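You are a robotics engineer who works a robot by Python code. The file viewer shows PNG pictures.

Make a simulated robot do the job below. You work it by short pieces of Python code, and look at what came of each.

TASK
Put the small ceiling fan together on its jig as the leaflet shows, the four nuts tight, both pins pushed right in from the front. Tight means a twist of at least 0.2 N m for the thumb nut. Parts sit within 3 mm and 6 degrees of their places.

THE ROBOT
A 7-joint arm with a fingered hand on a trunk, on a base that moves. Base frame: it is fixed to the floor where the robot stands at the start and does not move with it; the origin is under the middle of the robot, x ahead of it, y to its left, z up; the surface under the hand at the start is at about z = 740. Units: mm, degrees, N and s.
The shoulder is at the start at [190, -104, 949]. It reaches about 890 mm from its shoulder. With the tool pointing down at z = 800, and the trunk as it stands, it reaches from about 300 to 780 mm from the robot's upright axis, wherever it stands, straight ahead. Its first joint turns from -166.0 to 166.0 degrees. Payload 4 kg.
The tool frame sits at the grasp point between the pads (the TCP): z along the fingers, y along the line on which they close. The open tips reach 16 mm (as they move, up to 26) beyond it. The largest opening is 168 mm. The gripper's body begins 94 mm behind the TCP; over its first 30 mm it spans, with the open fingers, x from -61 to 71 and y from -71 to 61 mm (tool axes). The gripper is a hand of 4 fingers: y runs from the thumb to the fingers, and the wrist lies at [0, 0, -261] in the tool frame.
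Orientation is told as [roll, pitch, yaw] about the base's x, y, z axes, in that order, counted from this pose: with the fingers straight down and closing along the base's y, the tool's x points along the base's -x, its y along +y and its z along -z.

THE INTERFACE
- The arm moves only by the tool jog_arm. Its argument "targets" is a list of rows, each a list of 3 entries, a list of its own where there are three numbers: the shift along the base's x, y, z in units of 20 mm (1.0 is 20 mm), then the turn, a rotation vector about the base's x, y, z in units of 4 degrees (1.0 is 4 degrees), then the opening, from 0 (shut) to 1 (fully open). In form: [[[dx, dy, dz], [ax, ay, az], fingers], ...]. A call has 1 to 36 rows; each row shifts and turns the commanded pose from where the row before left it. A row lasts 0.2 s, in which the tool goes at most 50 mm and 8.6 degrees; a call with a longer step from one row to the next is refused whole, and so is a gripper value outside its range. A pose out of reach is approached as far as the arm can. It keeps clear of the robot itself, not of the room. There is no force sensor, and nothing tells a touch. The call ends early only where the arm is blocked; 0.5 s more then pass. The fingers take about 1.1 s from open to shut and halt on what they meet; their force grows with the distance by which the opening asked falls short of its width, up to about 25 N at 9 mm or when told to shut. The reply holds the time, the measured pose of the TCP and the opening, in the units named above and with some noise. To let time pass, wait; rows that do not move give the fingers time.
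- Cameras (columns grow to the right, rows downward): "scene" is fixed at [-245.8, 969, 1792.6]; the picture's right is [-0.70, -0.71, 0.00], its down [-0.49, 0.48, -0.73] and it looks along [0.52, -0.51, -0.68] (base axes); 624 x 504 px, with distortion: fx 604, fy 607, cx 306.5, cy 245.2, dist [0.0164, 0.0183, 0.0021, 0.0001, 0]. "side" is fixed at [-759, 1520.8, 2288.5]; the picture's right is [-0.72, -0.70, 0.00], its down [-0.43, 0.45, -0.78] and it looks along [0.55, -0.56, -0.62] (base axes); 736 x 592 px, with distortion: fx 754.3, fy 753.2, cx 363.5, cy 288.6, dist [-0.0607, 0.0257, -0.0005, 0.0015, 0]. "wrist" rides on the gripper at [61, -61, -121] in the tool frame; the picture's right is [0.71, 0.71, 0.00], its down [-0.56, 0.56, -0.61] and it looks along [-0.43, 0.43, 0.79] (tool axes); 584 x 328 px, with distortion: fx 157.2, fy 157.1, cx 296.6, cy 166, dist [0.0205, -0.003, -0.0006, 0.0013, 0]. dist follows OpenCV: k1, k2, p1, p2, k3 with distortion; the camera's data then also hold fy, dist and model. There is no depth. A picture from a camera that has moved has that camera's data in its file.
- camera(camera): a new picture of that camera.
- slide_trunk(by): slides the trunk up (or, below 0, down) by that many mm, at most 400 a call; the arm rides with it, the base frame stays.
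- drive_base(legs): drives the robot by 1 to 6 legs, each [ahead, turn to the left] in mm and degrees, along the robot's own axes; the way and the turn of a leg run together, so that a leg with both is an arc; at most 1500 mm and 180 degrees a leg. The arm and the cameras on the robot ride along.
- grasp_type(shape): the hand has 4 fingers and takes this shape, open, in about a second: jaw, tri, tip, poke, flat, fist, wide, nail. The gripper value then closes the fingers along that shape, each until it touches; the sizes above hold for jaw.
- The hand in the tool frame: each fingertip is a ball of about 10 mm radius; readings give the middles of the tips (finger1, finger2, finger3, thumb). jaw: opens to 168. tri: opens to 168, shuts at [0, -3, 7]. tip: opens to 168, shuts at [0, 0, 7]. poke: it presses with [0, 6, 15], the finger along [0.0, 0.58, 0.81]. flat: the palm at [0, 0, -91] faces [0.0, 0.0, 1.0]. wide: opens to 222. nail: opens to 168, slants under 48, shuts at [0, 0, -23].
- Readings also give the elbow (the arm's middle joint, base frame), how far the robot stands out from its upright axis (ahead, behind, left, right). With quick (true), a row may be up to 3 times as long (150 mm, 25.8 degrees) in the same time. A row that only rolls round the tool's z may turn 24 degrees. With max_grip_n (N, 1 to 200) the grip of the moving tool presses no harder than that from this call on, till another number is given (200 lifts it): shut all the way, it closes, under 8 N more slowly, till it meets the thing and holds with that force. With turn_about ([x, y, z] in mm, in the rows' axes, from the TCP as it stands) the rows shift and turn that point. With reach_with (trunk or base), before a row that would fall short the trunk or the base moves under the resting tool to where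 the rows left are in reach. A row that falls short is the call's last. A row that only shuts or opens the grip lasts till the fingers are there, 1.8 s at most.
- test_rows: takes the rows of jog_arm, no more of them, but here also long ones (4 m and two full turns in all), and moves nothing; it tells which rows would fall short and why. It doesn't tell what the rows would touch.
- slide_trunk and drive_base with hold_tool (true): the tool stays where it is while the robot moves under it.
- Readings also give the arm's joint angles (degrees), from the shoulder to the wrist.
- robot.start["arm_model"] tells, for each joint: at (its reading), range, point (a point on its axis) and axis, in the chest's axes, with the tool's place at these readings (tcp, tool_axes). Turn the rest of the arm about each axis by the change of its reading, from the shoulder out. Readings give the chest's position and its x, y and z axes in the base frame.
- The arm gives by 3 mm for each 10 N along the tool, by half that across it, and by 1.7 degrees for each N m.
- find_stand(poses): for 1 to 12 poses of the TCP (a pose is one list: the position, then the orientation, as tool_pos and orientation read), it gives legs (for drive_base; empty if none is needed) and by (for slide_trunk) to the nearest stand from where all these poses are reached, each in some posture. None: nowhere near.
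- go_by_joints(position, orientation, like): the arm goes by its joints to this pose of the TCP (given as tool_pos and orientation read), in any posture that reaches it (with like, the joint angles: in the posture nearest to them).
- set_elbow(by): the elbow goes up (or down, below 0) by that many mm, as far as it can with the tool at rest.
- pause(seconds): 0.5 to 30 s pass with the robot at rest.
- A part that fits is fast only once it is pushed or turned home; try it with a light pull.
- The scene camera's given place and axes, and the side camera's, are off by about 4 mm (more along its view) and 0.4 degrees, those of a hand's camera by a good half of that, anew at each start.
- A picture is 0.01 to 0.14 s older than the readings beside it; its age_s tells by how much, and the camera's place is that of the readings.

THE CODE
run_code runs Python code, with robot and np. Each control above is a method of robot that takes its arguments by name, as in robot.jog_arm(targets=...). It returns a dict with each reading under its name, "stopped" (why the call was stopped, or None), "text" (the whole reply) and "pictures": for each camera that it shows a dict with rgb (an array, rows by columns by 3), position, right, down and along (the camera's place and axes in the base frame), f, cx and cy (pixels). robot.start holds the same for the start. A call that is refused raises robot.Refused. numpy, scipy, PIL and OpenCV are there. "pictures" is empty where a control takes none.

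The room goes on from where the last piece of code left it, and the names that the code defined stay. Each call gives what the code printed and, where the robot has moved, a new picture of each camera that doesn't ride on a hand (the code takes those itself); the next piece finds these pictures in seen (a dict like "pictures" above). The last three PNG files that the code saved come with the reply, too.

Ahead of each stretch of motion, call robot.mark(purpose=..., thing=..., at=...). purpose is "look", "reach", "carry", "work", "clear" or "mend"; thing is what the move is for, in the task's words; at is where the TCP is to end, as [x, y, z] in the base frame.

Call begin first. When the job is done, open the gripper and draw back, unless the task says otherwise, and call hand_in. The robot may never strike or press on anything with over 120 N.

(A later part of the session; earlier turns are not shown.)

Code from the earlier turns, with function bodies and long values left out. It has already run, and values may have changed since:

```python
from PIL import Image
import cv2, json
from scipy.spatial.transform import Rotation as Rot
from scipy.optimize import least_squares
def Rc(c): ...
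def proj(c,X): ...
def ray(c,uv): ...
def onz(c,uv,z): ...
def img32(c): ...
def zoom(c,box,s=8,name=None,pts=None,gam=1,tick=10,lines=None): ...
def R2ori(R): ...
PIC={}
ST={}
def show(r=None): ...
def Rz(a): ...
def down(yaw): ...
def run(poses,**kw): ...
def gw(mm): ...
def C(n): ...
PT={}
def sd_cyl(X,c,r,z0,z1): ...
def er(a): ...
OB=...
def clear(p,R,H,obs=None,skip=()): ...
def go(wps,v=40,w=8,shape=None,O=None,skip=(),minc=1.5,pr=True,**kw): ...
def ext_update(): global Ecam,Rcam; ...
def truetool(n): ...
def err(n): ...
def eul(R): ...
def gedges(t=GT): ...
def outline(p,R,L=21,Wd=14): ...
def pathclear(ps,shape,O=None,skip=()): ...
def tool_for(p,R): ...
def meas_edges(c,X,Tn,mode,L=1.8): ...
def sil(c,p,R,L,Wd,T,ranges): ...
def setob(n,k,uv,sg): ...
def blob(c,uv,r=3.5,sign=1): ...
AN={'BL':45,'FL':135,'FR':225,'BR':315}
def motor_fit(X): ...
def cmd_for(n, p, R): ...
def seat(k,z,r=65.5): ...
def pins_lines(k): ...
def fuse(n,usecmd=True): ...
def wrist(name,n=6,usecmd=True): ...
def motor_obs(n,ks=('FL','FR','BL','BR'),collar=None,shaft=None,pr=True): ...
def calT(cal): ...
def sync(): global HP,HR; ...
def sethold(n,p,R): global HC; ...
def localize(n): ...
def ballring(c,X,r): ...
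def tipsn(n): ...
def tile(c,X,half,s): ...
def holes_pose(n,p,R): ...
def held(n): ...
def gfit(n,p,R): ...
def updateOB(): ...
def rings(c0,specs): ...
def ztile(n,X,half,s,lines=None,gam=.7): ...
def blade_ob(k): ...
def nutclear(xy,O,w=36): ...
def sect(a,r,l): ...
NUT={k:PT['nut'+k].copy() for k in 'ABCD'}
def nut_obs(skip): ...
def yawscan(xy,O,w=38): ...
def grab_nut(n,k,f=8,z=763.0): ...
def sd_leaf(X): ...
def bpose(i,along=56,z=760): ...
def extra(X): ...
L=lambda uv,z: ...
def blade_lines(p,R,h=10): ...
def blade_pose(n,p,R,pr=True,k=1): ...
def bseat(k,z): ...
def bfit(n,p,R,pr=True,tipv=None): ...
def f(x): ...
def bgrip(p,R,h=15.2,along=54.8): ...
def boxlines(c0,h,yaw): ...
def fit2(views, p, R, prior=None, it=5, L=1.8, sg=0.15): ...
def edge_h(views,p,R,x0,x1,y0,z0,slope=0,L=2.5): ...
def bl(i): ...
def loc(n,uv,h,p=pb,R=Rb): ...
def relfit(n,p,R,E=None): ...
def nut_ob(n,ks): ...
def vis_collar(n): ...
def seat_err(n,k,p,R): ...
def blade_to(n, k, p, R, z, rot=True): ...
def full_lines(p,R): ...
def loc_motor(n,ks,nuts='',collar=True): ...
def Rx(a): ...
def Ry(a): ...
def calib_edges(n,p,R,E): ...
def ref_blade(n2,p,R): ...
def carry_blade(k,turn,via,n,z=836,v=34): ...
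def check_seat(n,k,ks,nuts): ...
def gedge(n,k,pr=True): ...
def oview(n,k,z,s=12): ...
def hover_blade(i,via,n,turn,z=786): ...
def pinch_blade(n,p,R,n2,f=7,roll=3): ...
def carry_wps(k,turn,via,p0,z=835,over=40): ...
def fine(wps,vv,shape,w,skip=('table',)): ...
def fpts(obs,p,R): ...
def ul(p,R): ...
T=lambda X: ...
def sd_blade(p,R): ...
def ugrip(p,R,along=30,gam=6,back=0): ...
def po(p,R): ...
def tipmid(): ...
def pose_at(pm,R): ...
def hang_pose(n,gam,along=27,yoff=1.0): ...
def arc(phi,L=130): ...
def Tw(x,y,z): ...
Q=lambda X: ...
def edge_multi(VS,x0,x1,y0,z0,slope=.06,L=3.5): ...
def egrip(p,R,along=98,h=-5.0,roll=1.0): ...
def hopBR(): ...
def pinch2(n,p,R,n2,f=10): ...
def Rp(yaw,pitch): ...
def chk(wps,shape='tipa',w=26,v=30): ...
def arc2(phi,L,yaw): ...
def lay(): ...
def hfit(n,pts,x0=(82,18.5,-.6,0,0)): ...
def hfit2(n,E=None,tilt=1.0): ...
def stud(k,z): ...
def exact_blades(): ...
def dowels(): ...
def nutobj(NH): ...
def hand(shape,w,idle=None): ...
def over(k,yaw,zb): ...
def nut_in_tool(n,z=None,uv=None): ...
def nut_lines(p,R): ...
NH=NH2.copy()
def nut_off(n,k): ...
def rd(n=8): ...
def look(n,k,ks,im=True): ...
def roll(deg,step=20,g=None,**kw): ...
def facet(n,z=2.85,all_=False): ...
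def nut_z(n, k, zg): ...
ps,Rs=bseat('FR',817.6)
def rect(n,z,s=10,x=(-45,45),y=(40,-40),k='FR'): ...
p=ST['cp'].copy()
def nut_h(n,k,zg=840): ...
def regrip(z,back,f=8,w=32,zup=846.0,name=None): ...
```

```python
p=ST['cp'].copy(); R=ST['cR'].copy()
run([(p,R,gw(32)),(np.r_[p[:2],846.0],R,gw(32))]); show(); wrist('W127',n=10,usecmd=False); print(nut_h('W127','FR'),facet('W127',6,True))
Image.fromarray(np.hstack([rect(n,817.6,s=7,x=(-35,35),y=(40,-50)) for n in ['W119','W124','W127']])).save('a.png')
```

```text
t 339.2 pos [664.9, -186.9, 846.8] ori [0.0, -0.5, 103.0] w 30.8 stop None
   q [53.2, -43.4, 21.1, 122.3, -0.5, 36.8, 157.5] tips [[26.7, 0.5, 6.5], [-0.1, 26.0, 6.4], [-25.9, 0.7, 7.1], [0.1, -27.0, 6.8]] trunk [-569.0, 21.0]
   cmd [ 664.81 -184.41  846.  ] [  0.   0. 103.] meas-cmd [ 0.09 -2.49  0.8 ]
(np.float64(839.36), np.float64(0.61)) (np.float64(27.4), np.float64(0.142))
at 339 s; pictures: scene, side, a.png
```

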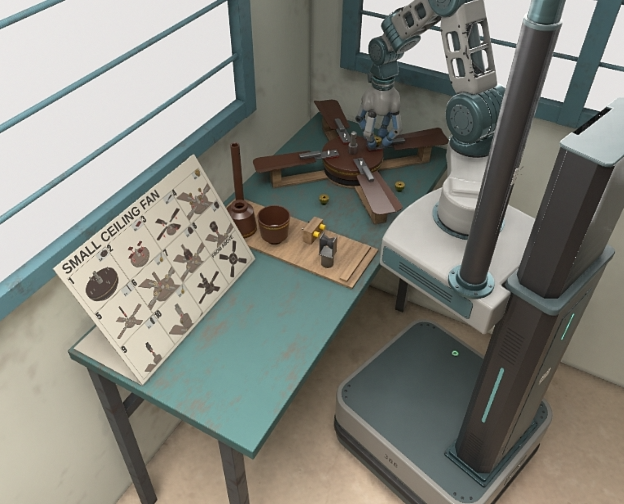

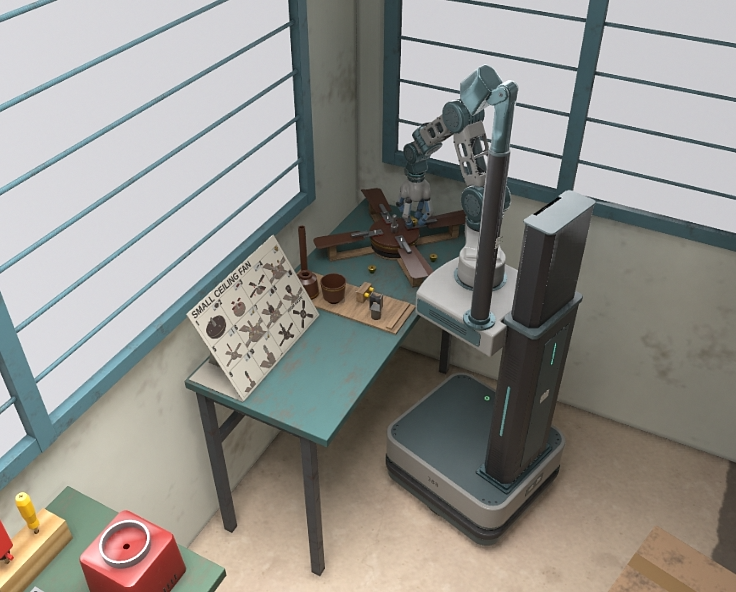

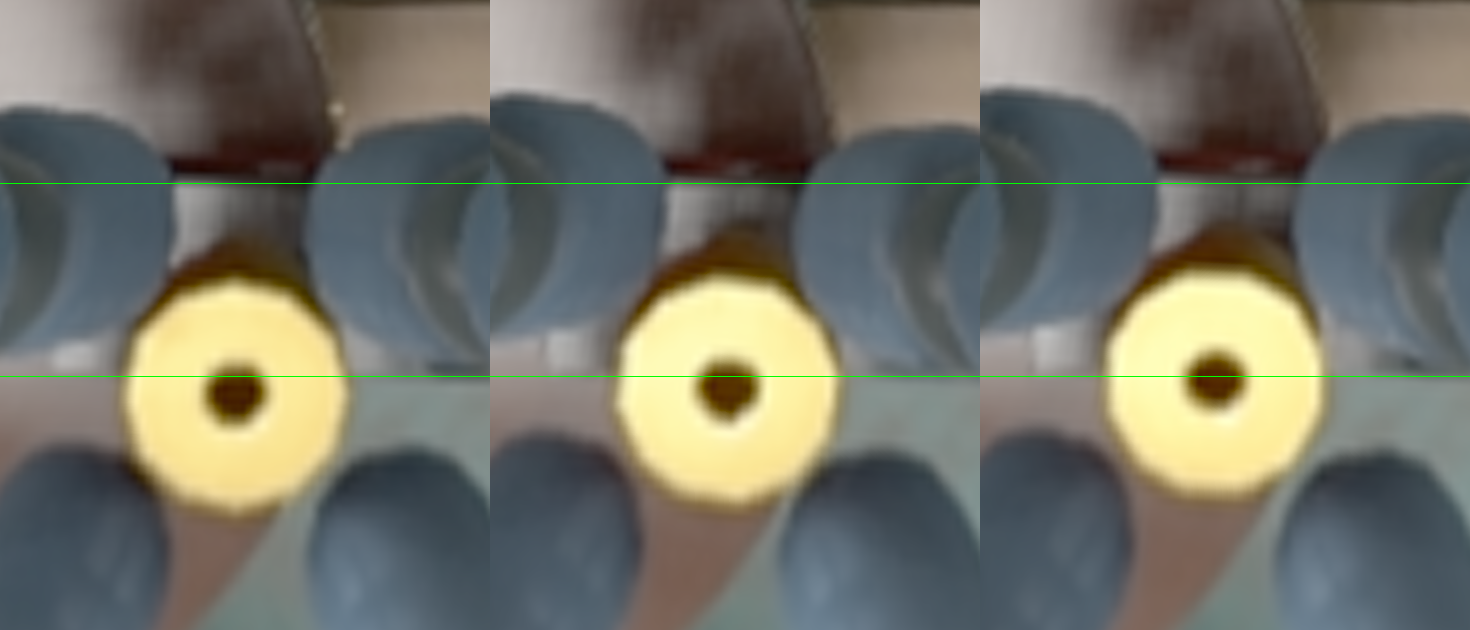

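```python
def stroke(n1,n2,z,back=325,fw=325,f=8,step=22):
    p=ST['cp'].copy(); roll(back,step=23.5)
    run([(np.r_[p[:2],z],ST['cR'],ST['g']),(np.r_[p[:2],z],ST['cR'],0.0)],max_grip_n=f); wrist(n1,usecmd=False); w1=ST['r']['grip_width']
    roll(-fw,step=step); show(); wrist(n2,usecmd=False); print('w',w1,'facets',facet(n1),facet(n2),'yaw lag',round(ST['r']['orientation'][2]-R2ori(ST['cR'])[2],2))
def letgo(n,k,zup=845.6,w=32):
    p=ST['cp'].copy(); R=ST['cR'].copy()
    run([(p,R,gw(w)),(np.r_[p[:2],zup],R,gw(w))]); wrist(n,n=8,usecmd=False); print(n,'top',nut_h(n,k),facet(n,6,True))
stroke('W128','W129',842.6); letgo('W130','FR')
Image.fromarray(np.hstack([zoom(C(n),(265,125,325,185),9,gam=.9) for n in ('W128','W129','W130')])).save('a.png')
```

```text
t 347.4 pos [664.9, -185.6, 841.9] ori [-0.1, -0.3, 102.4] w 21.0 stop None
   q [54.7, -45.6, 22.3, 121.8, -0.4, 35.9, 158.8] tips [[20.6, 0.6, 6.1], [0.1, 19.8, 6.6], [-19.0, 0.3, 7.7], [0.2, -20.1, 6.6]] trunk [-569.0, 21.0]
   cmd [ 664.81 -184.41  842.6 ] [  0.   0. 103.] meas-cmd [ 0.09 -1.19 -0.7 ]
w 20.7 facets (np.float64(19.3), np.float64(0.193)) (np.float64(17.2), np.float64(0.114)) yaw lag -0.6
W130 top (np.float64(838.4), np.float64(0.05)) (np.float64(17.2), np.float64(0.152))
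at 349 s; pictures: scene, side, a.png
```

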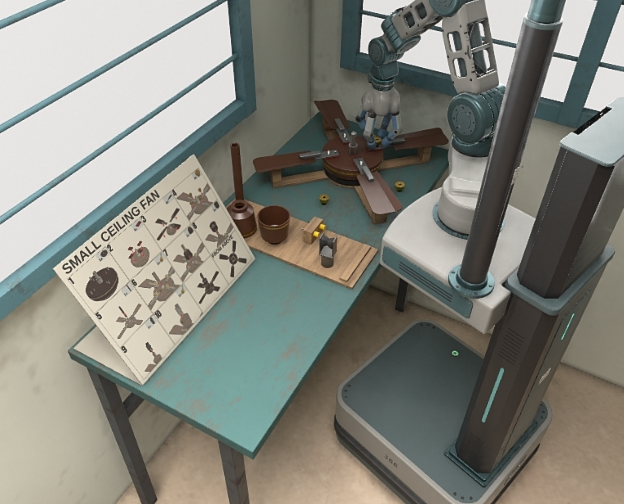

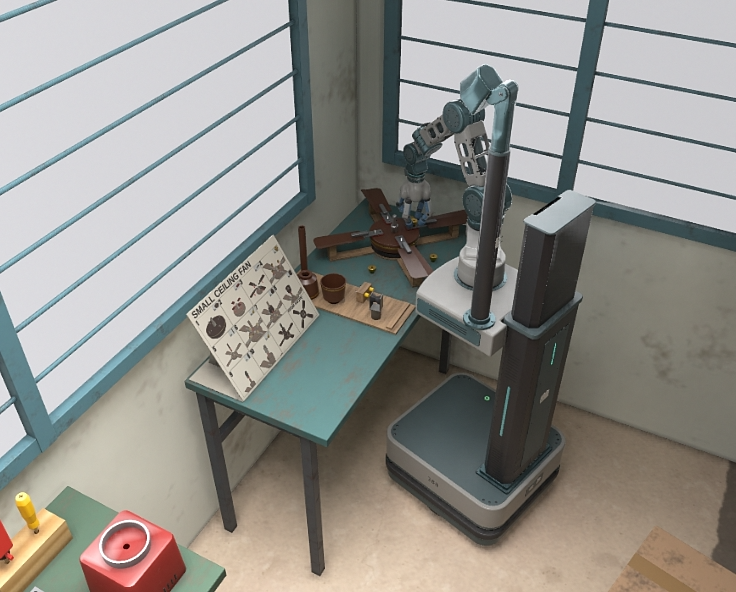

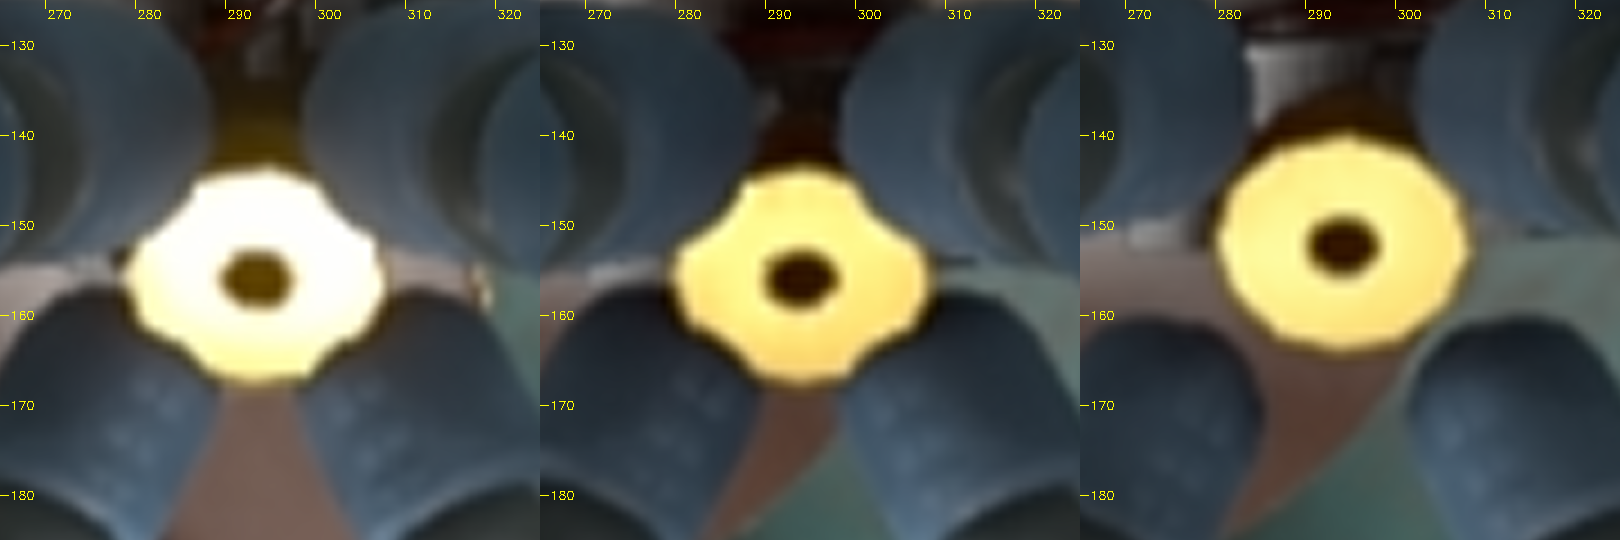

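```python
stroke('W131','W132',842.3,back=325,fw=135,f=200,step=17)
Image.fromarray(np.hstack([zoom(C(n),(265,125,325,185),9,gam=.9) for n in ('W131','W132')])).save('a.png')
```

```text
t 355.6 pos [664.0, -185.3, 841.6] ori [0.1, -0.3, -67.3] w 22.8 stop None
   q [67.8, -63.0, 26.8, 114.1, 0.3, 38.9, -27.7] tips [[18.5, 0.2, 6.2], [0.0, 19.2, 5.7], [-19.9, -0.3, 6.1], [0.2, -18.7, 6.1]] trunk [-569.0, 21.0]
   cmd [ 664.81 -184.41  842.3 ] [  0.   0. -67.] meas-cmd [-0.81 -0.89 -0.7 ]
w 22.8 facets (np.float64(5.7), np.float64(0.13)) (np.float64(10.9), np.float64(0.128)) yaw lag -0.3
at 356 s; pictures: scene, side, a.png
```

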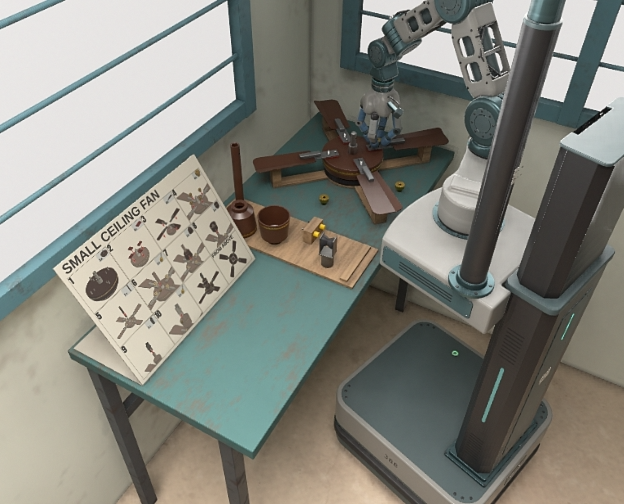

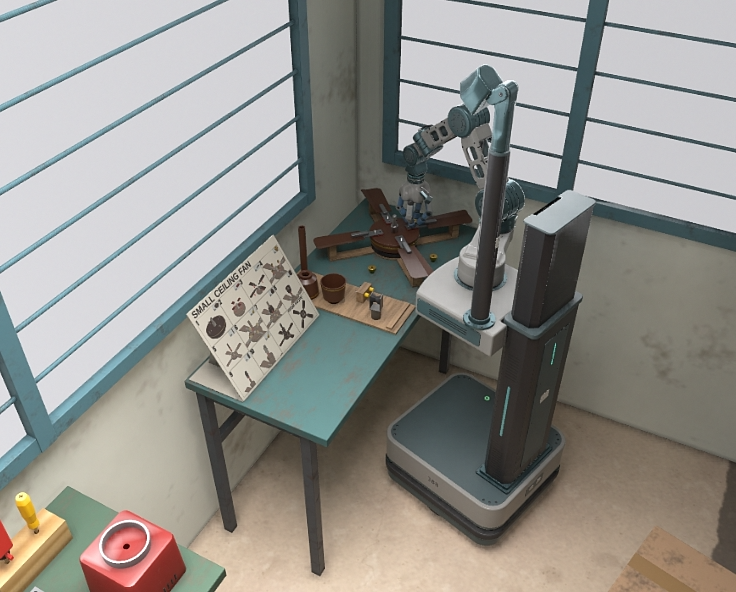

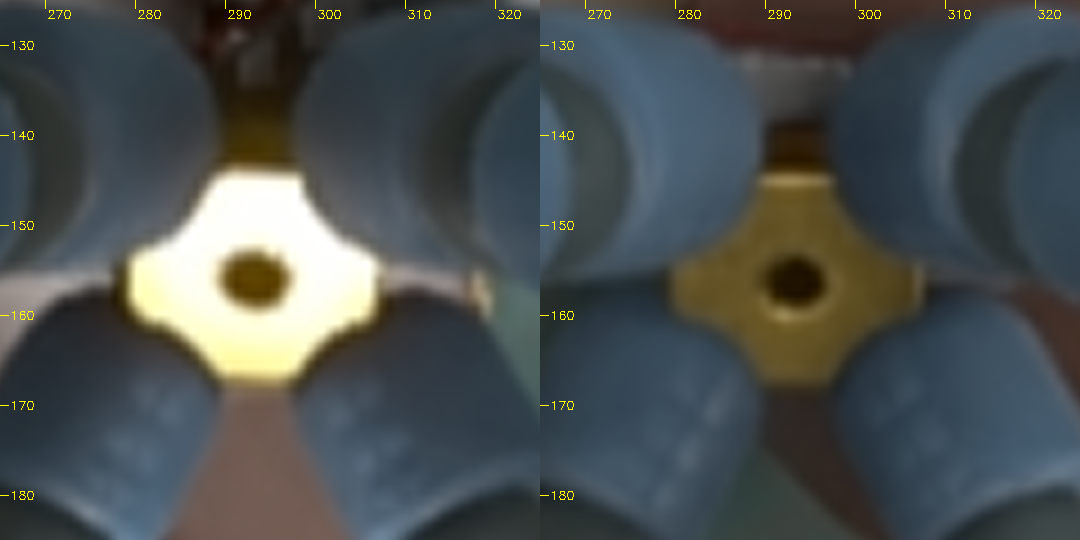

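```python
def camyaw(c):
    R=Rc(c).T@Rcam; return R2ori(R)[2]
ys=[]
for i in range(10):
    c=robot.camera(camera='wrist')['pictures']['wrist']; ys.append(camyaw(c)); print(np.round(c['position'],2),np.round(c['right'],4),round(ys[-1],3))
for n in ['W117','W118','W119','W120','W121','W122','W123','W124','W125','W126','W127','W128','W129','W130','W131','W132']:
    c=PIC[n]; y0=R2ori(c['cmd'][1])[2]; print(n,round(camyaw(c['raw'])-y0,2),round(R2ori(c['tool'][1])[2]-y0,2))
```

```text
[ 584.5 -151.9  963.7] [ 0.38  0.93 -0.  ] -67.282
[ 584.5 -151.9  963.7] [ 0.38  0.93 -0.  ] -67.282
[ 584.5 -151.9  963.7] [ 0.38  0.93 -0.  ] -67.282
[ 584.5 -151.9  963.7] [ 0.38  0.93 -0.  ] -67.282
[ 584.5 -151.9  963.7] [ 0.38  0.93 -0.  ] -67.282
[ 584.5 -151.9  963.7] [ 0.38  0.93 -0.  ] -67.282
[ 584.5 -151.9  963.7] [ 0.38  0.93 -0.  ] -67.282
[ 584.5 -151.9  963.7] [ 0.38  0.93 -0.  ] -67.282
[ 584.5 -151.9  963.7] [ 0.38  0.93 -0.  ] -67.282
[ 584.5 -151.9  963.7] [ 0.38  0.93 -0.  ] -67.282
W117 -0.34 -0.3
W118 -0.36 -0.3
W119 -0.04 -0.1
W120 -0.08 -0.1
W121 -0.25 -0.1
W122 -0.06 -0.0
W123 0.08 0.1
W124 0.11 0.1
W125 -0.16 0.0
W126 0.1 0.1
W127 0.01 -0.0
W128 -0.21 -0.2
W129 -0.48 -0.6
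W130 -0.17 -0.3
W131 -0.45 -0.4
W132 -0.28 -0.3
at 356 s; pictures: none, as the robot has not moved
```

```python
def more(n,d,step=15):
    roll(-d,step=step); wrist(n,usecmd=False); r=ST['r']; print(n,'t',r['time_s'],'yaw lag',round((r['orientation'][2]-R2ori(ST['cR'])[2]+180)%360-180,2),'pos-cmd',ST['p']-ST['cp'],'w',r['grip_width'],'j7',r['joint angles'][6],r['fingertips'],facet(n),r['stopped'])
more('W133',90)
Image.fromarray(np.hstack([zoom(C(n),(265,125,325,185),9,gam=.9) for n in ('W132','W133')])).save('a.png')
```

```text
W133 t 357.6 yaw lag -0.1 pos-cmd [ 0.49 -0.79  0.1 ] w 23.3 j7 61.3 [[18.5, 0.2, 6.2], [0.0, 19.2, 5.7], [-19.9, -0.3, 6.1], [0.5, -18.3, 5.1]] (np.float64(18.5), np.float64(0.026)) None
at 358 s; pictures: scene, side, a.png
```

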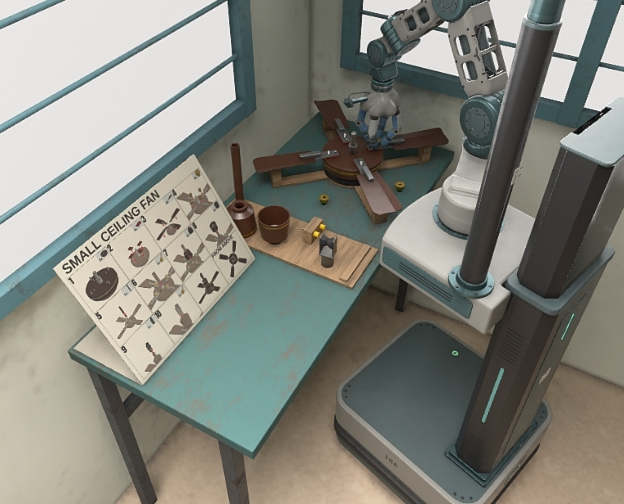

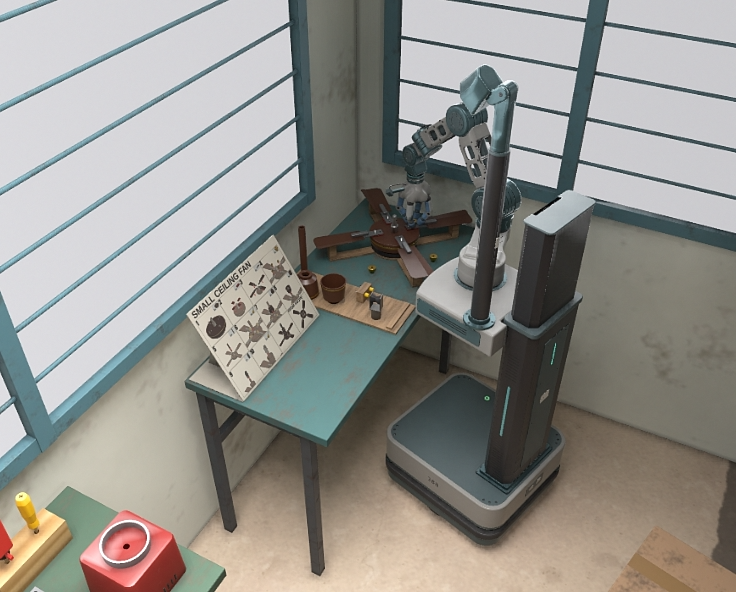

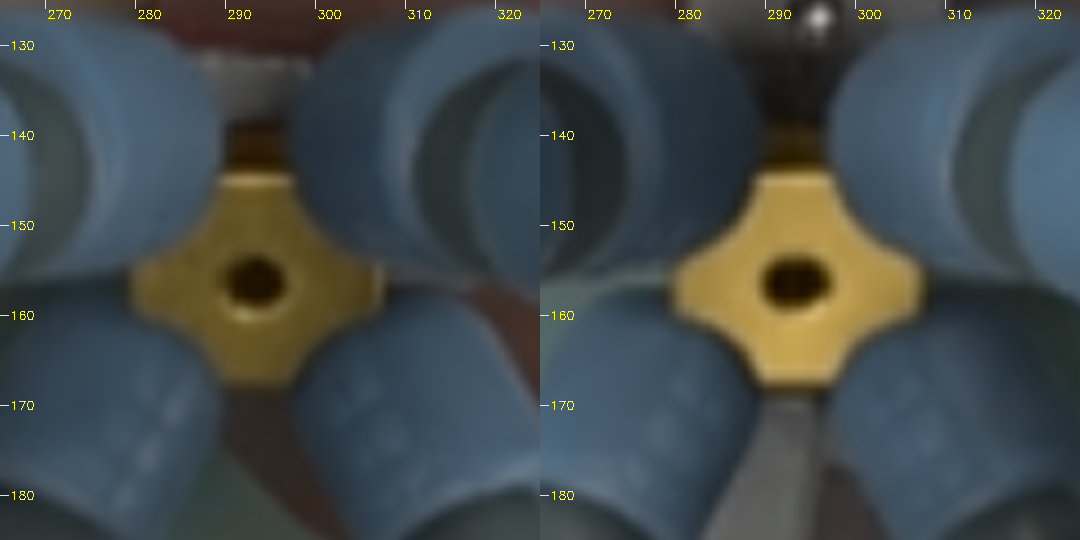

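```python
more('W134',96)
p=ST['cp'].copy(); R=ST['cR'].copy(); run([(p,R,gw(32))]); show(); wrist('W135',n=8,usecmd=False); print(nut_h('W135','FR'),facet('W135',4,True))
Image.fromarray(np.vstack([np.hstack([zoom(C(n),(0,0,584,328),1,gam=.7,tick=50) for n in ('W134','W135')]),np.hstack([zoom(C(n),(258,120,331,185),8,gam=.9) for n in ('W134','W135')])])).save('a.png')
```

```text
W134 t 359.7 yaw lag 0.9 pos-cmd [-0.11 -0.49 -0.9 ] w 22.4 j7 153.6 [[18.5, 0.2, 6.2], [0.0, 19.2, 5.7], [-19.9, -0.3, 6.1], [-0.4, -19.4, 5.8]] (np.float64(12.4), np.float64(0.192)) None
t 360.7 pos [664.9, -184.5, 842.9] ori [0.1, -0.6, 106.9] w 30.3 stop None
   q [55.5, -46.7, 22.8, 121.1, -0.5, 36.4, 154.6] tips [[23.0, 0.3, 5.7], [0.0, 23.7, 5.9], [-23.1, 0.0, 6.3], [0.6, -22.8, 5.7]] trunk [-569.0, 21.0]
   cmd [ 664.81 -184.41  842.3 ] [  0.   0. 107.] meas-cmd [ 0.09 -0.09  0.6 ]
(np.float64(838.54), np.float64(-1.64)) (np.float64(10.0), np.float64(0.131))
at 361 s; pictures: scene, side, a.png
```

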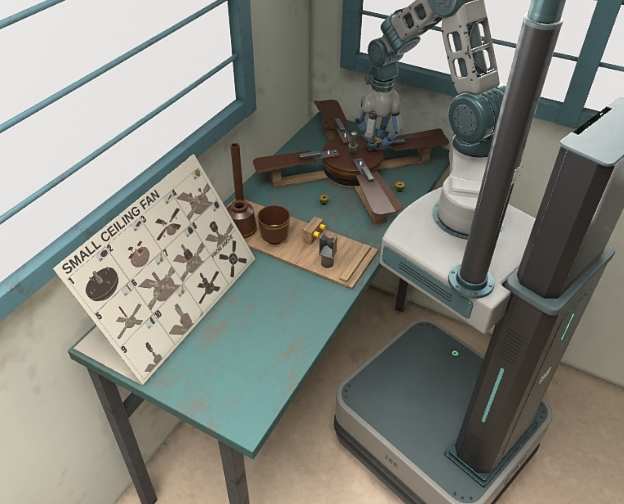

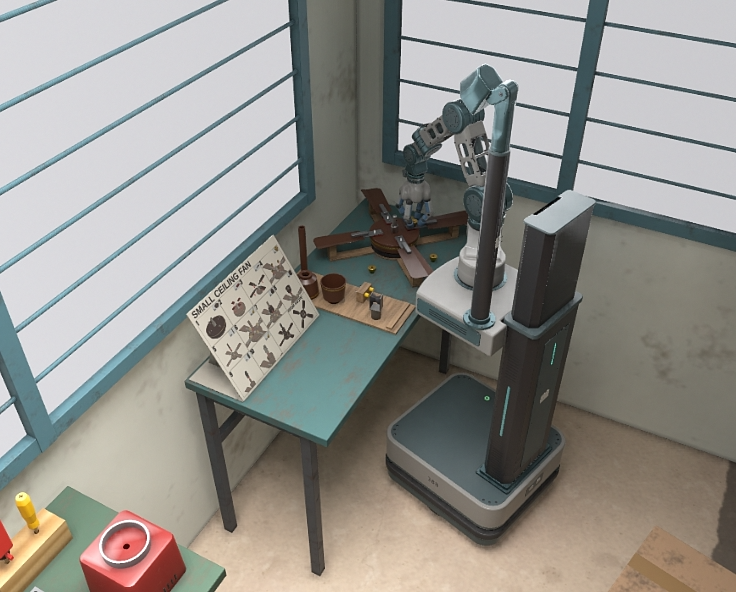

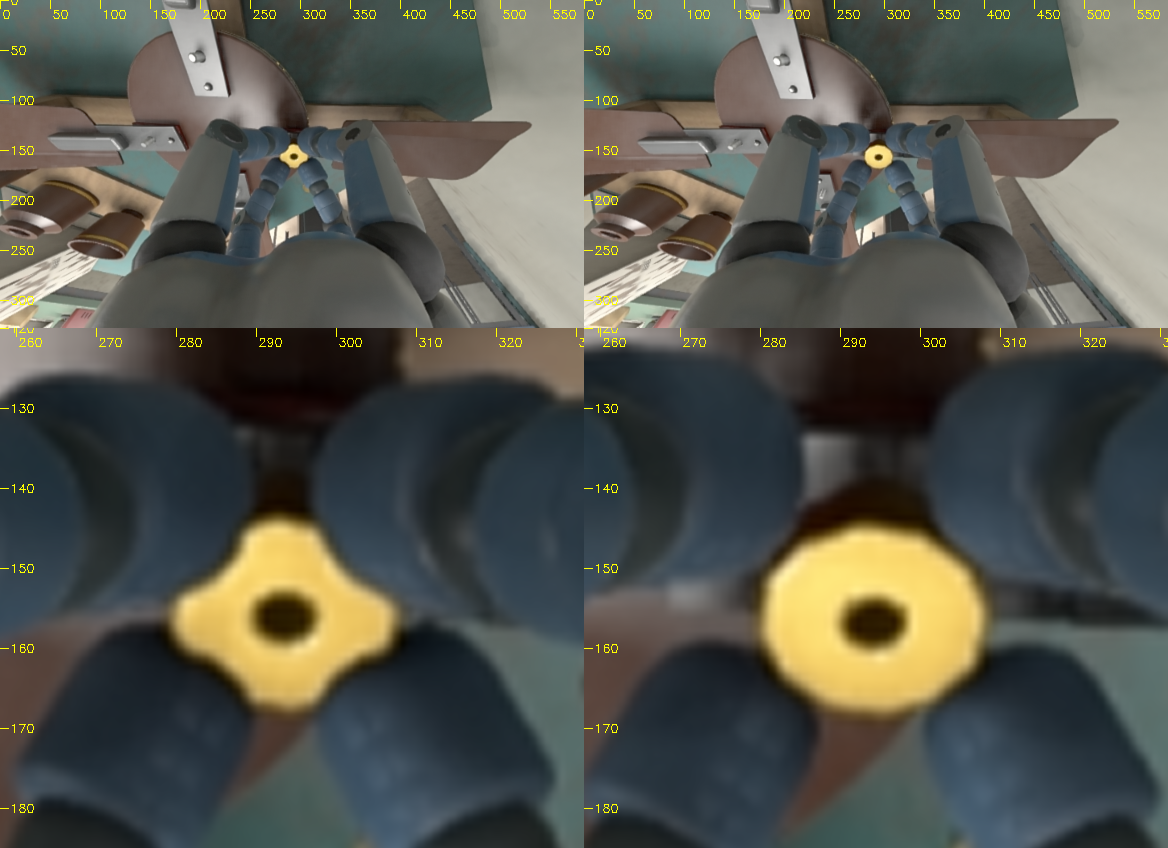

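```python
def give(n1,n2,zpl=815):
    # turn of the hand about the vertical between two pictures, from image flow of the still scene
    c1,c2=C(n1),C(n2); g1=img32(c1).mean(2); g2=img32(c2).mean(2)
    nm=lambda g:np.clip((g-cv2.GaussianBlur(g,(0,0),12))*2+128,0,255).astype(np.uint8)
    m=np.zeros(g1.shape,np.uint8); m[5:112,20:564]=255; m[112:240,10:150]=255; m[112:240,450:575]=255
    P=cv2.goodFeaturesToTrack(nm(g1),200,.02,6,mask=m); Qq,st,_=cv2.calcOpticalFlowPyrLK(nm(g1),nm(g2),P,None,winSize=(13,13),maxLevel=1)
    P=P[st==1]; Qq=Qq[st==1]; r1=np.array([ray(c1,u) for u in P]); r2=np.array([ray(c1,u) for u in Qq]); r1/=np.linalg.norm(r1,axis=1)[:,None]; r2/=np.linalg.norm(r2,axis=1)[:,None]
    D=np.clip((790-c1['position'][2])/np.minimum(r1[:,2],-.2),120,700); X=c1['position']+r1*D[:,None]; ax=truetool(n1)[0]
    def f(x):
        Rr=Rot.from_rotvec(np.radians(x[:3])).as_matrix(); o=ax+Rr@(c1['position']-ax)+x[3:]; d=(X-o)@Rr; d/=np.linalg.norm(d,axis=1)[:,None]; return np.r_[((d-r2)*157).ravel()/.2,x[3:]/1.5]
    s=least_squares(f,np.zeros(6),loss='soft_l1'); return s.x.round(2),len(P)
print(give('W134','W135'),give('W129','W130'),give('W126','W127'))
OB['nFR']=lambda X:np.minimum(sd_cyl(X,stud('FR',0),13.3,827.5,838),sd_cyl(X,stud('FR',0),8,817,828))
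del NUT['A']; ST['tobj']=None; ST['held']=None
for k in 'BCD':
    O2=dict(OB); O2.update(nut_obs(k))
    print(k,[(y,float(c[0]),c[1]) for y in range(-180,180,10) for c in [min(clear(np.r_[NUT[k][:2],765+dz],down(y),hand('jaw',38),O2,skip=('table',))[0] for dz in (0,15,30,50,70))] if c[0]>4])
```

```text
(array([-0.04, -0.34, -0.99,  0.67, -0.24,  0.26]), 57) (array([-0.13, -0.45,  0.28, -1.67,  1.  ,  4.44]), 60) (array([-0.05, -0.35, -0.06, -0.25,  0.17,  3.68]), 60)
B [(-140, 8.3, 'motor'), (-50, 8.3, 'motor'), (40, 8.3, 'motor'), (130, 8.3, 'motor')]
C [(-180, 11.9, 'motor'), (-170, 8.8, 'motor'), (-160, 8.5, 'motor'), (-150, 10.9, 'motor'), (-140, 15.9, 'motor'), (-130, 17.3, 'bladeFL'), (-120, 15.9, 'bladeBL'), (-110, 15.9, 'bladeBL'), (-100, 17.5, 'motor'), (-90, 11.9, 'motor'), (-80, 8.8, 'motor'), (-70, 8.5, 'motor'), (-60, 10.9, 'motor'), (-50, 15.9, 'motor'), (-40, 17.3, 'bladeFL'), (-30, 15.9, 'bladeBL'), (-20, 15.9, 'bladeBL'), (-10, 17.5, 'motor'), (0, 11.9, 'motor'), (10, 8.8, 'motor'), (20, 8.5, 'motor'), (30, 10.9, 'motor'), (40, 15.9, 'motor'), (50, 17.3, 'bladeFL'), (60, 15.9, 'bladeBL'), (70, 15.9, 'bladeBL'), (80, 17.5, 'motor'), (90, 11.9, 'motor'), (100, 8.8, 'motor'), (110, 8.5, 'motor'), (120, 10.9, 'motor'), (130, 15.9, 'motor'), (140, 17.3, 'bladeFL'), (150, 15.9, 'bladeBL'), (160, 15.9, 'bladeBL'), (170, 17.5, 'motor')]
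D [(-180, 5.2, 'sillR'), (-170, 4.4, 'sillR'), (-160, 4.2, 'sillR'), (-150, 5.2, 'sillR'), (-140, 4.4, 'sillR'), (-130, 4.2, 'sillR'), (-120, 5.2, 'sillR'), (-110, 4.4, 'sillR'), (-100, 4.2, 'sillR'), (-90, 5.2, 'sillR'), (-80, 4.4, 'sillR'), (-70, 4.2, 'sillR'), (-60, 5.2, 'sillR'), (-50, 4.4, 'sillR'), (-40, 4.2, 'sillR'), (-30, 5.2, 'sillR'), (-20, 4.4, 'sillR'), (-10, 4.2, 'sillR'), (130, 4.4, 'sillR'), (140, 4.2, 'sillR'), (150, 5.2, 'sillR'), (160, 4.4, 'sillR'), (170, 4.2, 'sillR')]
at 361 s; pictures: none, as the robot has not moved
```

```python
def yaw_now(): return R2ori(ST['cR'])[2]
def to_nut(k,turn,n,ztop=884,via=None):
    a=NUT[k]; p=ST['cp'].copy(); O2=dict(OB); O2.update(nut_obs(k)); Rf=Rz(turn)@ST['cR']
    robot.mark(purpose='reach',thing='thumb nut',at=[float(a[0]),float(a[1]),765.])
    mid=np.r_[(p[:2]+a[:2])/2,ztop+4] if via is None else np.array(via,float)
    wps=[(p+[0,0,14],None,gw(34)),(p+[0,0,34],turn*.08,gw(38)),(mid,turn*.44,None),(np.r_[a[:2]+[0,1],862],turn*.40,None),(np.r_[a[:2]+[0,1],838],turn*.08,None),(np.r_[a[:2]+[0,1],786],None,None)]
    go(wps,v=[10,20,40,40,24,22],w=8.5,shape='jaw',O=O2,minc=-.5); wrist(n); c=C(n)
    zoom(c,(220,90,370,210),5,lines=[np.array([NUT[k]+13*er(t) for t in range(0,361,15)])],gam=.7,name='a.png')
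to_nut('B',203,'W136')
```

```text
clearance (np.float64(2.1), 'nFR', 0)
t 366.9 pos [545.9, -153.4, 786.6] ori [0.0, -0.4, -50.1] w 40.3 stop None
   q [79.0, -81.4, 25.3, 136.2, 0.4, 18.3, -37.6] tips [[28.2, 0.3, 5.8], [-0.3, 28.2, 6.0], [-27.7, -0.1, 5.6], [0.0, -28.3, 6.0]] trunk [-569.0, 21.0]
   cmd [ 544.29 -152.67  786.  ] [  0.   0. -50.] meas-cmd [ 1.61 -0.73  0.6 ]
at 367 s; pictures: scene, side, a.png
```

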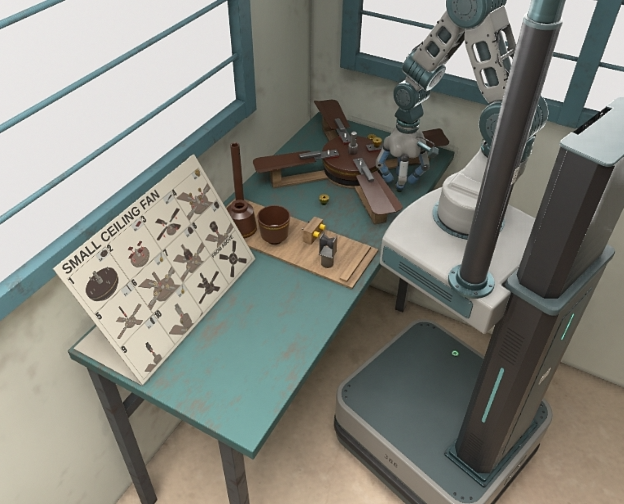

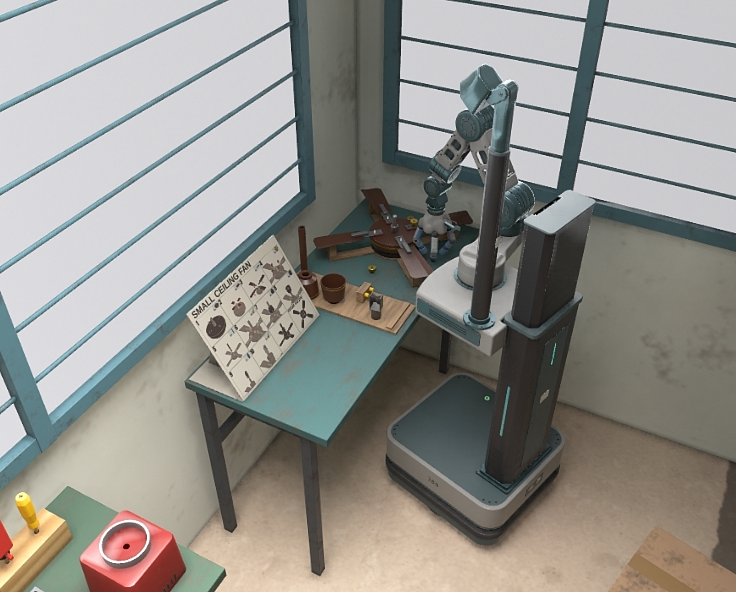

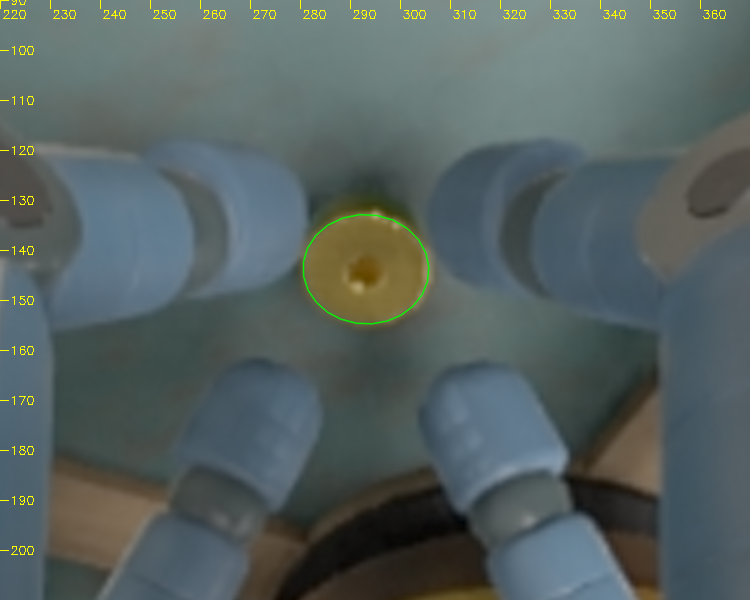

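```python
DONE=['FR']
def visible(n,X,w=22):
    c=C(n); pt,Rt=truetool(n); H=hand('jaw',w)[:-2]; P=H[:,:3]@Rt.T+pt; o=c['position']; d=X-o; L=np.linalg.norm(d); d=d/L
    s=(P-o)@d; m=(s>0)&(s<L); gap=(np.linalg.norm(P-o-s[:,None]*d,axis=1)-H[:,3])[m].min() if m.any() else 99
    S=o+np.linspace(0,L-5,120)[:,None]*d; g2=min(OB[k](S).min() for k in ['shaft','collar']+['n'+j for j in DONE]); uv=proj(c,X)
    return gap>3.5 and g2>1.5 and 8<uv[0]<576 and 8<uv[1]<320 and (X-o)@c['along']>0
def loc_auto(n,w=22):
    ks=[k for k in AN if visible(n,PT['d'+k],w)]; print('visible',ks)
    motor_obs(n,ks=ks); localize(n); return ks
def nut_to_stud(k,s,n0,n1,n2,turn,via):
    global NH
    grab_nut(n0,k,f=8,z=765.0); wrist(n1); pt,Rt=truetool(n1); NH=np.array([0,0,pt[2]-762.6]); NH=nut_in_tool(n1); print('nut in tool',NH)
    ST['tobj']=nutobj(NH); ST['held']=22; del NUT[k]
    Rh=Rz(turn)@ST['cR']; ph=stud(s,832.5)-Rh@(NH+[0,0,20])+[0,0.7,0]
    robot.mark(purpose='carry',thing='thumb nut',at=[float(x) for x in ph-[0,0,11]])
    O2=dict(OB); O2.update(nut_obs('')); p=ST['cp'].copy()
    wps=[(p+[0,0,20],None,None),(p+[0,0,82],None,None),(np.array(via,float),turn*.35,None),(ph+[0,0,18],turn*.55,None),(ph+[0,0,6],turn*.1,None),(ph,None,None)]
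    go(wps,v=[12,30,30,30,10,5],w=8.5,shape='jaw',O=O2,skip=('table',),minc=1); wrist(n2); ks=loc_auto(n2); NH=nut_in_tool(n2); print(NH,'off',nut_off(n2,s),ST['r']["joints allow a turn about the tool's z of"])
    c=C(n2); pt,Rt=truetool(n2)
    zoom(c,(140,10,450,230),4,lines=nut_lines(pt+Rt@NH,Rt)+full_lines(*bseat(s,817.6)),pts=[PT['d'+j] for j in AN],gam=.8,name='a.png')
nut_to_stud('B','FL','W136','W137','W138',130,(570,-135,878))
```

```text
t 369.5 pos [542.5, -155.4, 765.1] ori [0.0, -0.5, -50.1] w 26.0 stop None
   q [78.9, -80.9, 30.1, 135.9, 0.4, 13.7, -37.9] tips [[20.2, 0.1, 6.1], [0.4, 19.5, 5.8], [-19.0, 0.2, 5.4], [0.0, -20.9, 4.2]] trunk [-569.0, 21.0]
   cmd [ 543.05 -153.7   764.77] [  0.   0. -50.] meas-cmd [-0.55 -1.7   0.33]
nut in tool [ 1.15 -0.48  2.11]
clearance (np.float64(2.5), 'stud1', 61)
t 374.2 pos [635.3, -86.2, 855.5] ori [0.2, -0.5, 79.5] w 25.6 stop None
   q [67.5, -78.3, 20.8, 120.2, -0.6, 39.0, -158.4] tips [[20.2, 0.1, 6.1], [0.4, 19.5, 5.8], [-19.0, 0.2, 5.4], [0.0, -20.9, 4.2]] trunk [-569.0, 21.0]
   cmd [635.41 -85.59 854.61] [ 0.  0. 80.] meas-cmd [-0.11 -0.61  0.89]
visible ['BL', 'FL', 'FR']
W138 [('BL', array([-1.19,  0.2 ])), ('FL', array([-0.98,  0.26])), ('FR', array([-1.16,  3.29]))]
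W138 dp [-0.42 -0.86  0.05  0.02 -0.02 -0.06] res [ 0.3  0.2  0.1  0.2 -0.1 -2.4] err [-0.37 -1.43  0.5 ]
[0.22 0.28 2.11] off [-0.99  0.49  4.  ] [330.0, -10.0]
at 374 s; pictures: scene, side, a.png
```

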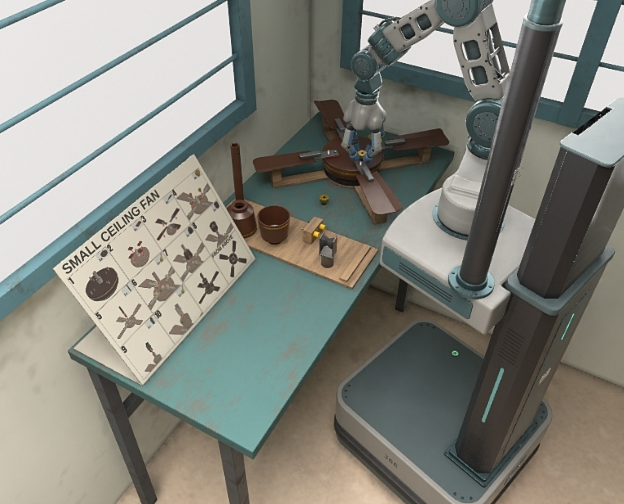

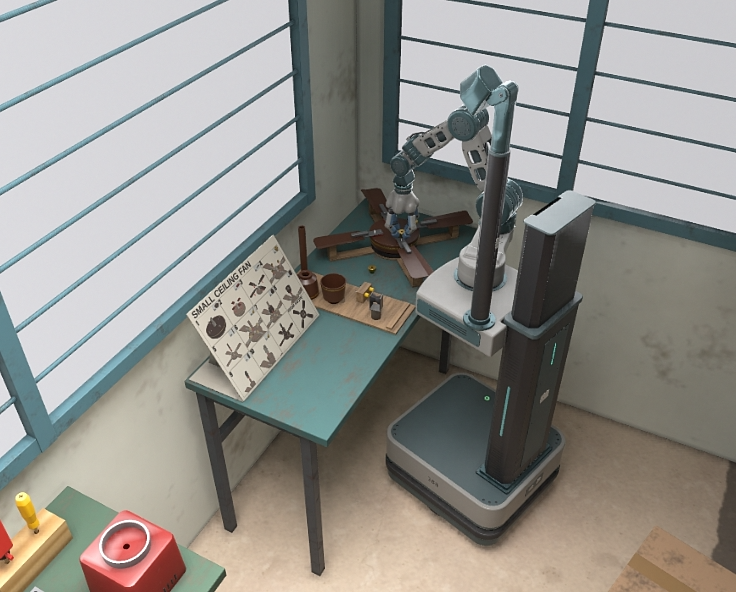

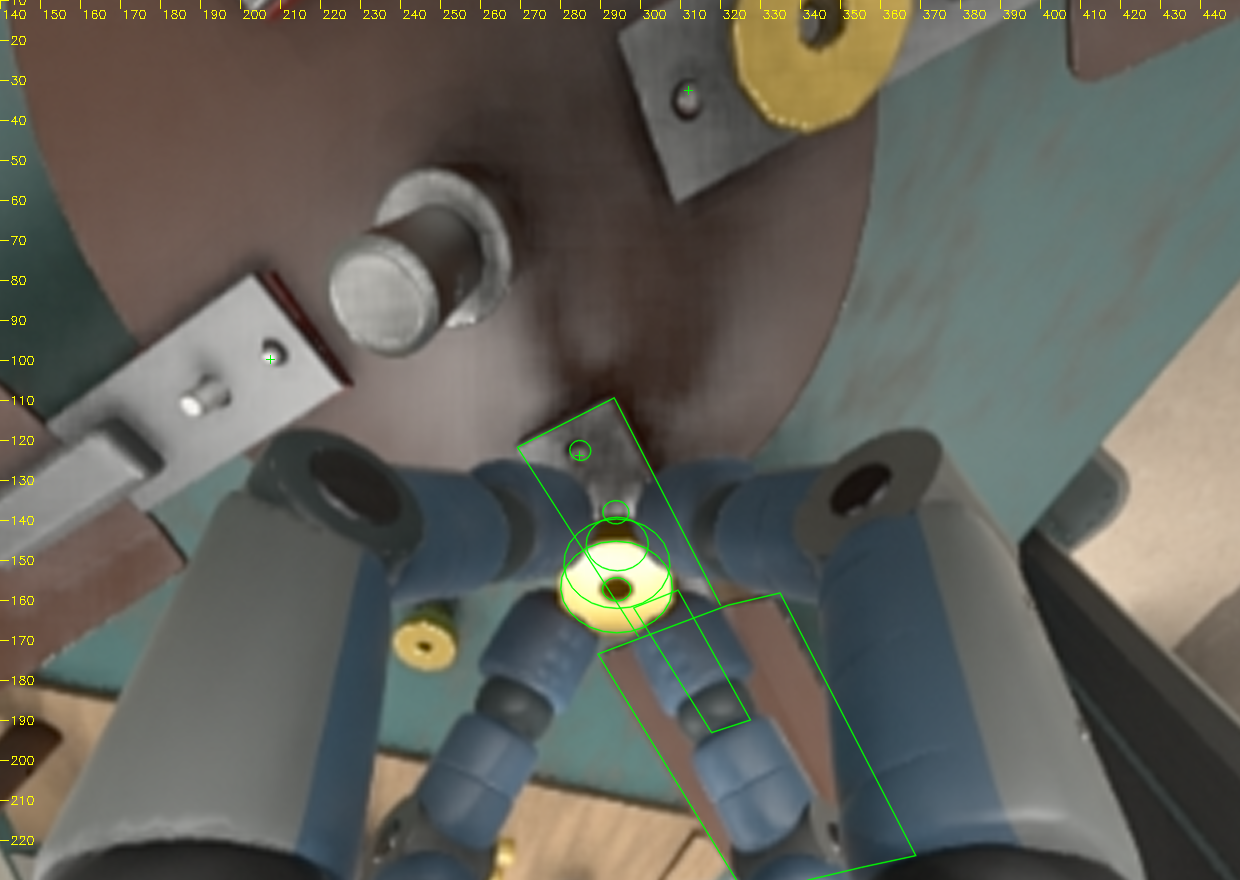

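```python
setob('W138','dFR',np.array([311.8,34.6]),.6); motor_obs('W138',ks=('BL','FL'),collar=vis_collar('W138')); localize('W138'); o=nut_off('W138','FL'); print(o)
def set_on(n,s,n2):
    o=nut_off(n,s); p=ST['cp']-o
    go([(p+[0,0,2.2],None,None),(p+[0,0,-8.6],None,None)],v=[1.5,2.8]); wrist(n2,usecmd=False); print('err',err(n2),'nut in tool',nut_in_tool(n2),'bottom',nut_off(n2,s)+[0,0,829])
    c=C(n2); pt,Rt=truetool(n2); zoom(c,(230,100,360,220),6,lines=nut_lines(pt+Rt@NH,Rt),pts=[PT['d'+j] for j in AN],gam=.9,name='a.png')
set_on('W138','FL','W139')
```

```text
W138 [('BL', array([-0.32, -0.24])), ('FL', array([-0.06, -0.16])), ('collar', array([-0.37,  0.34]), np.float64(0.48))]
W138 dp [-0.24 -1.13  0.21  0.01 -0.02 -0.03] res [ 0.1 -1.6  0.5  0.6  0.1  0.4 -0.1 -0.3] err [-0.17 -1.67  0.67]
[-0.79  0.25  4.17]
t 375.8 pos [636.7, -85.2, 843.6] ori [0.1, -0.4, 80.1] w 25.6 stop None
   q [67.2, -78.1, 22.7, 120.4, -0.6, 36.9, -158.7] tips [[20.2, 0.1, 6.1], [0.4, 19.5, 5.8], [-19.0, 0.2, 5.4], [0.0, -20.9, 4.2]] trunk [-569.0, 21.0]
   cmd [636.21 -85.84 841.84] [ 0.  0. 80.] meas-cmd [0.49 0.64 1.76]
err [0.93 0.1  1.6 ] nut in tool [-0.18  0.45  2.11] bottom [  1.16   1.78 821.32]
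at 376 s; pictures: scene, side, a.png
```

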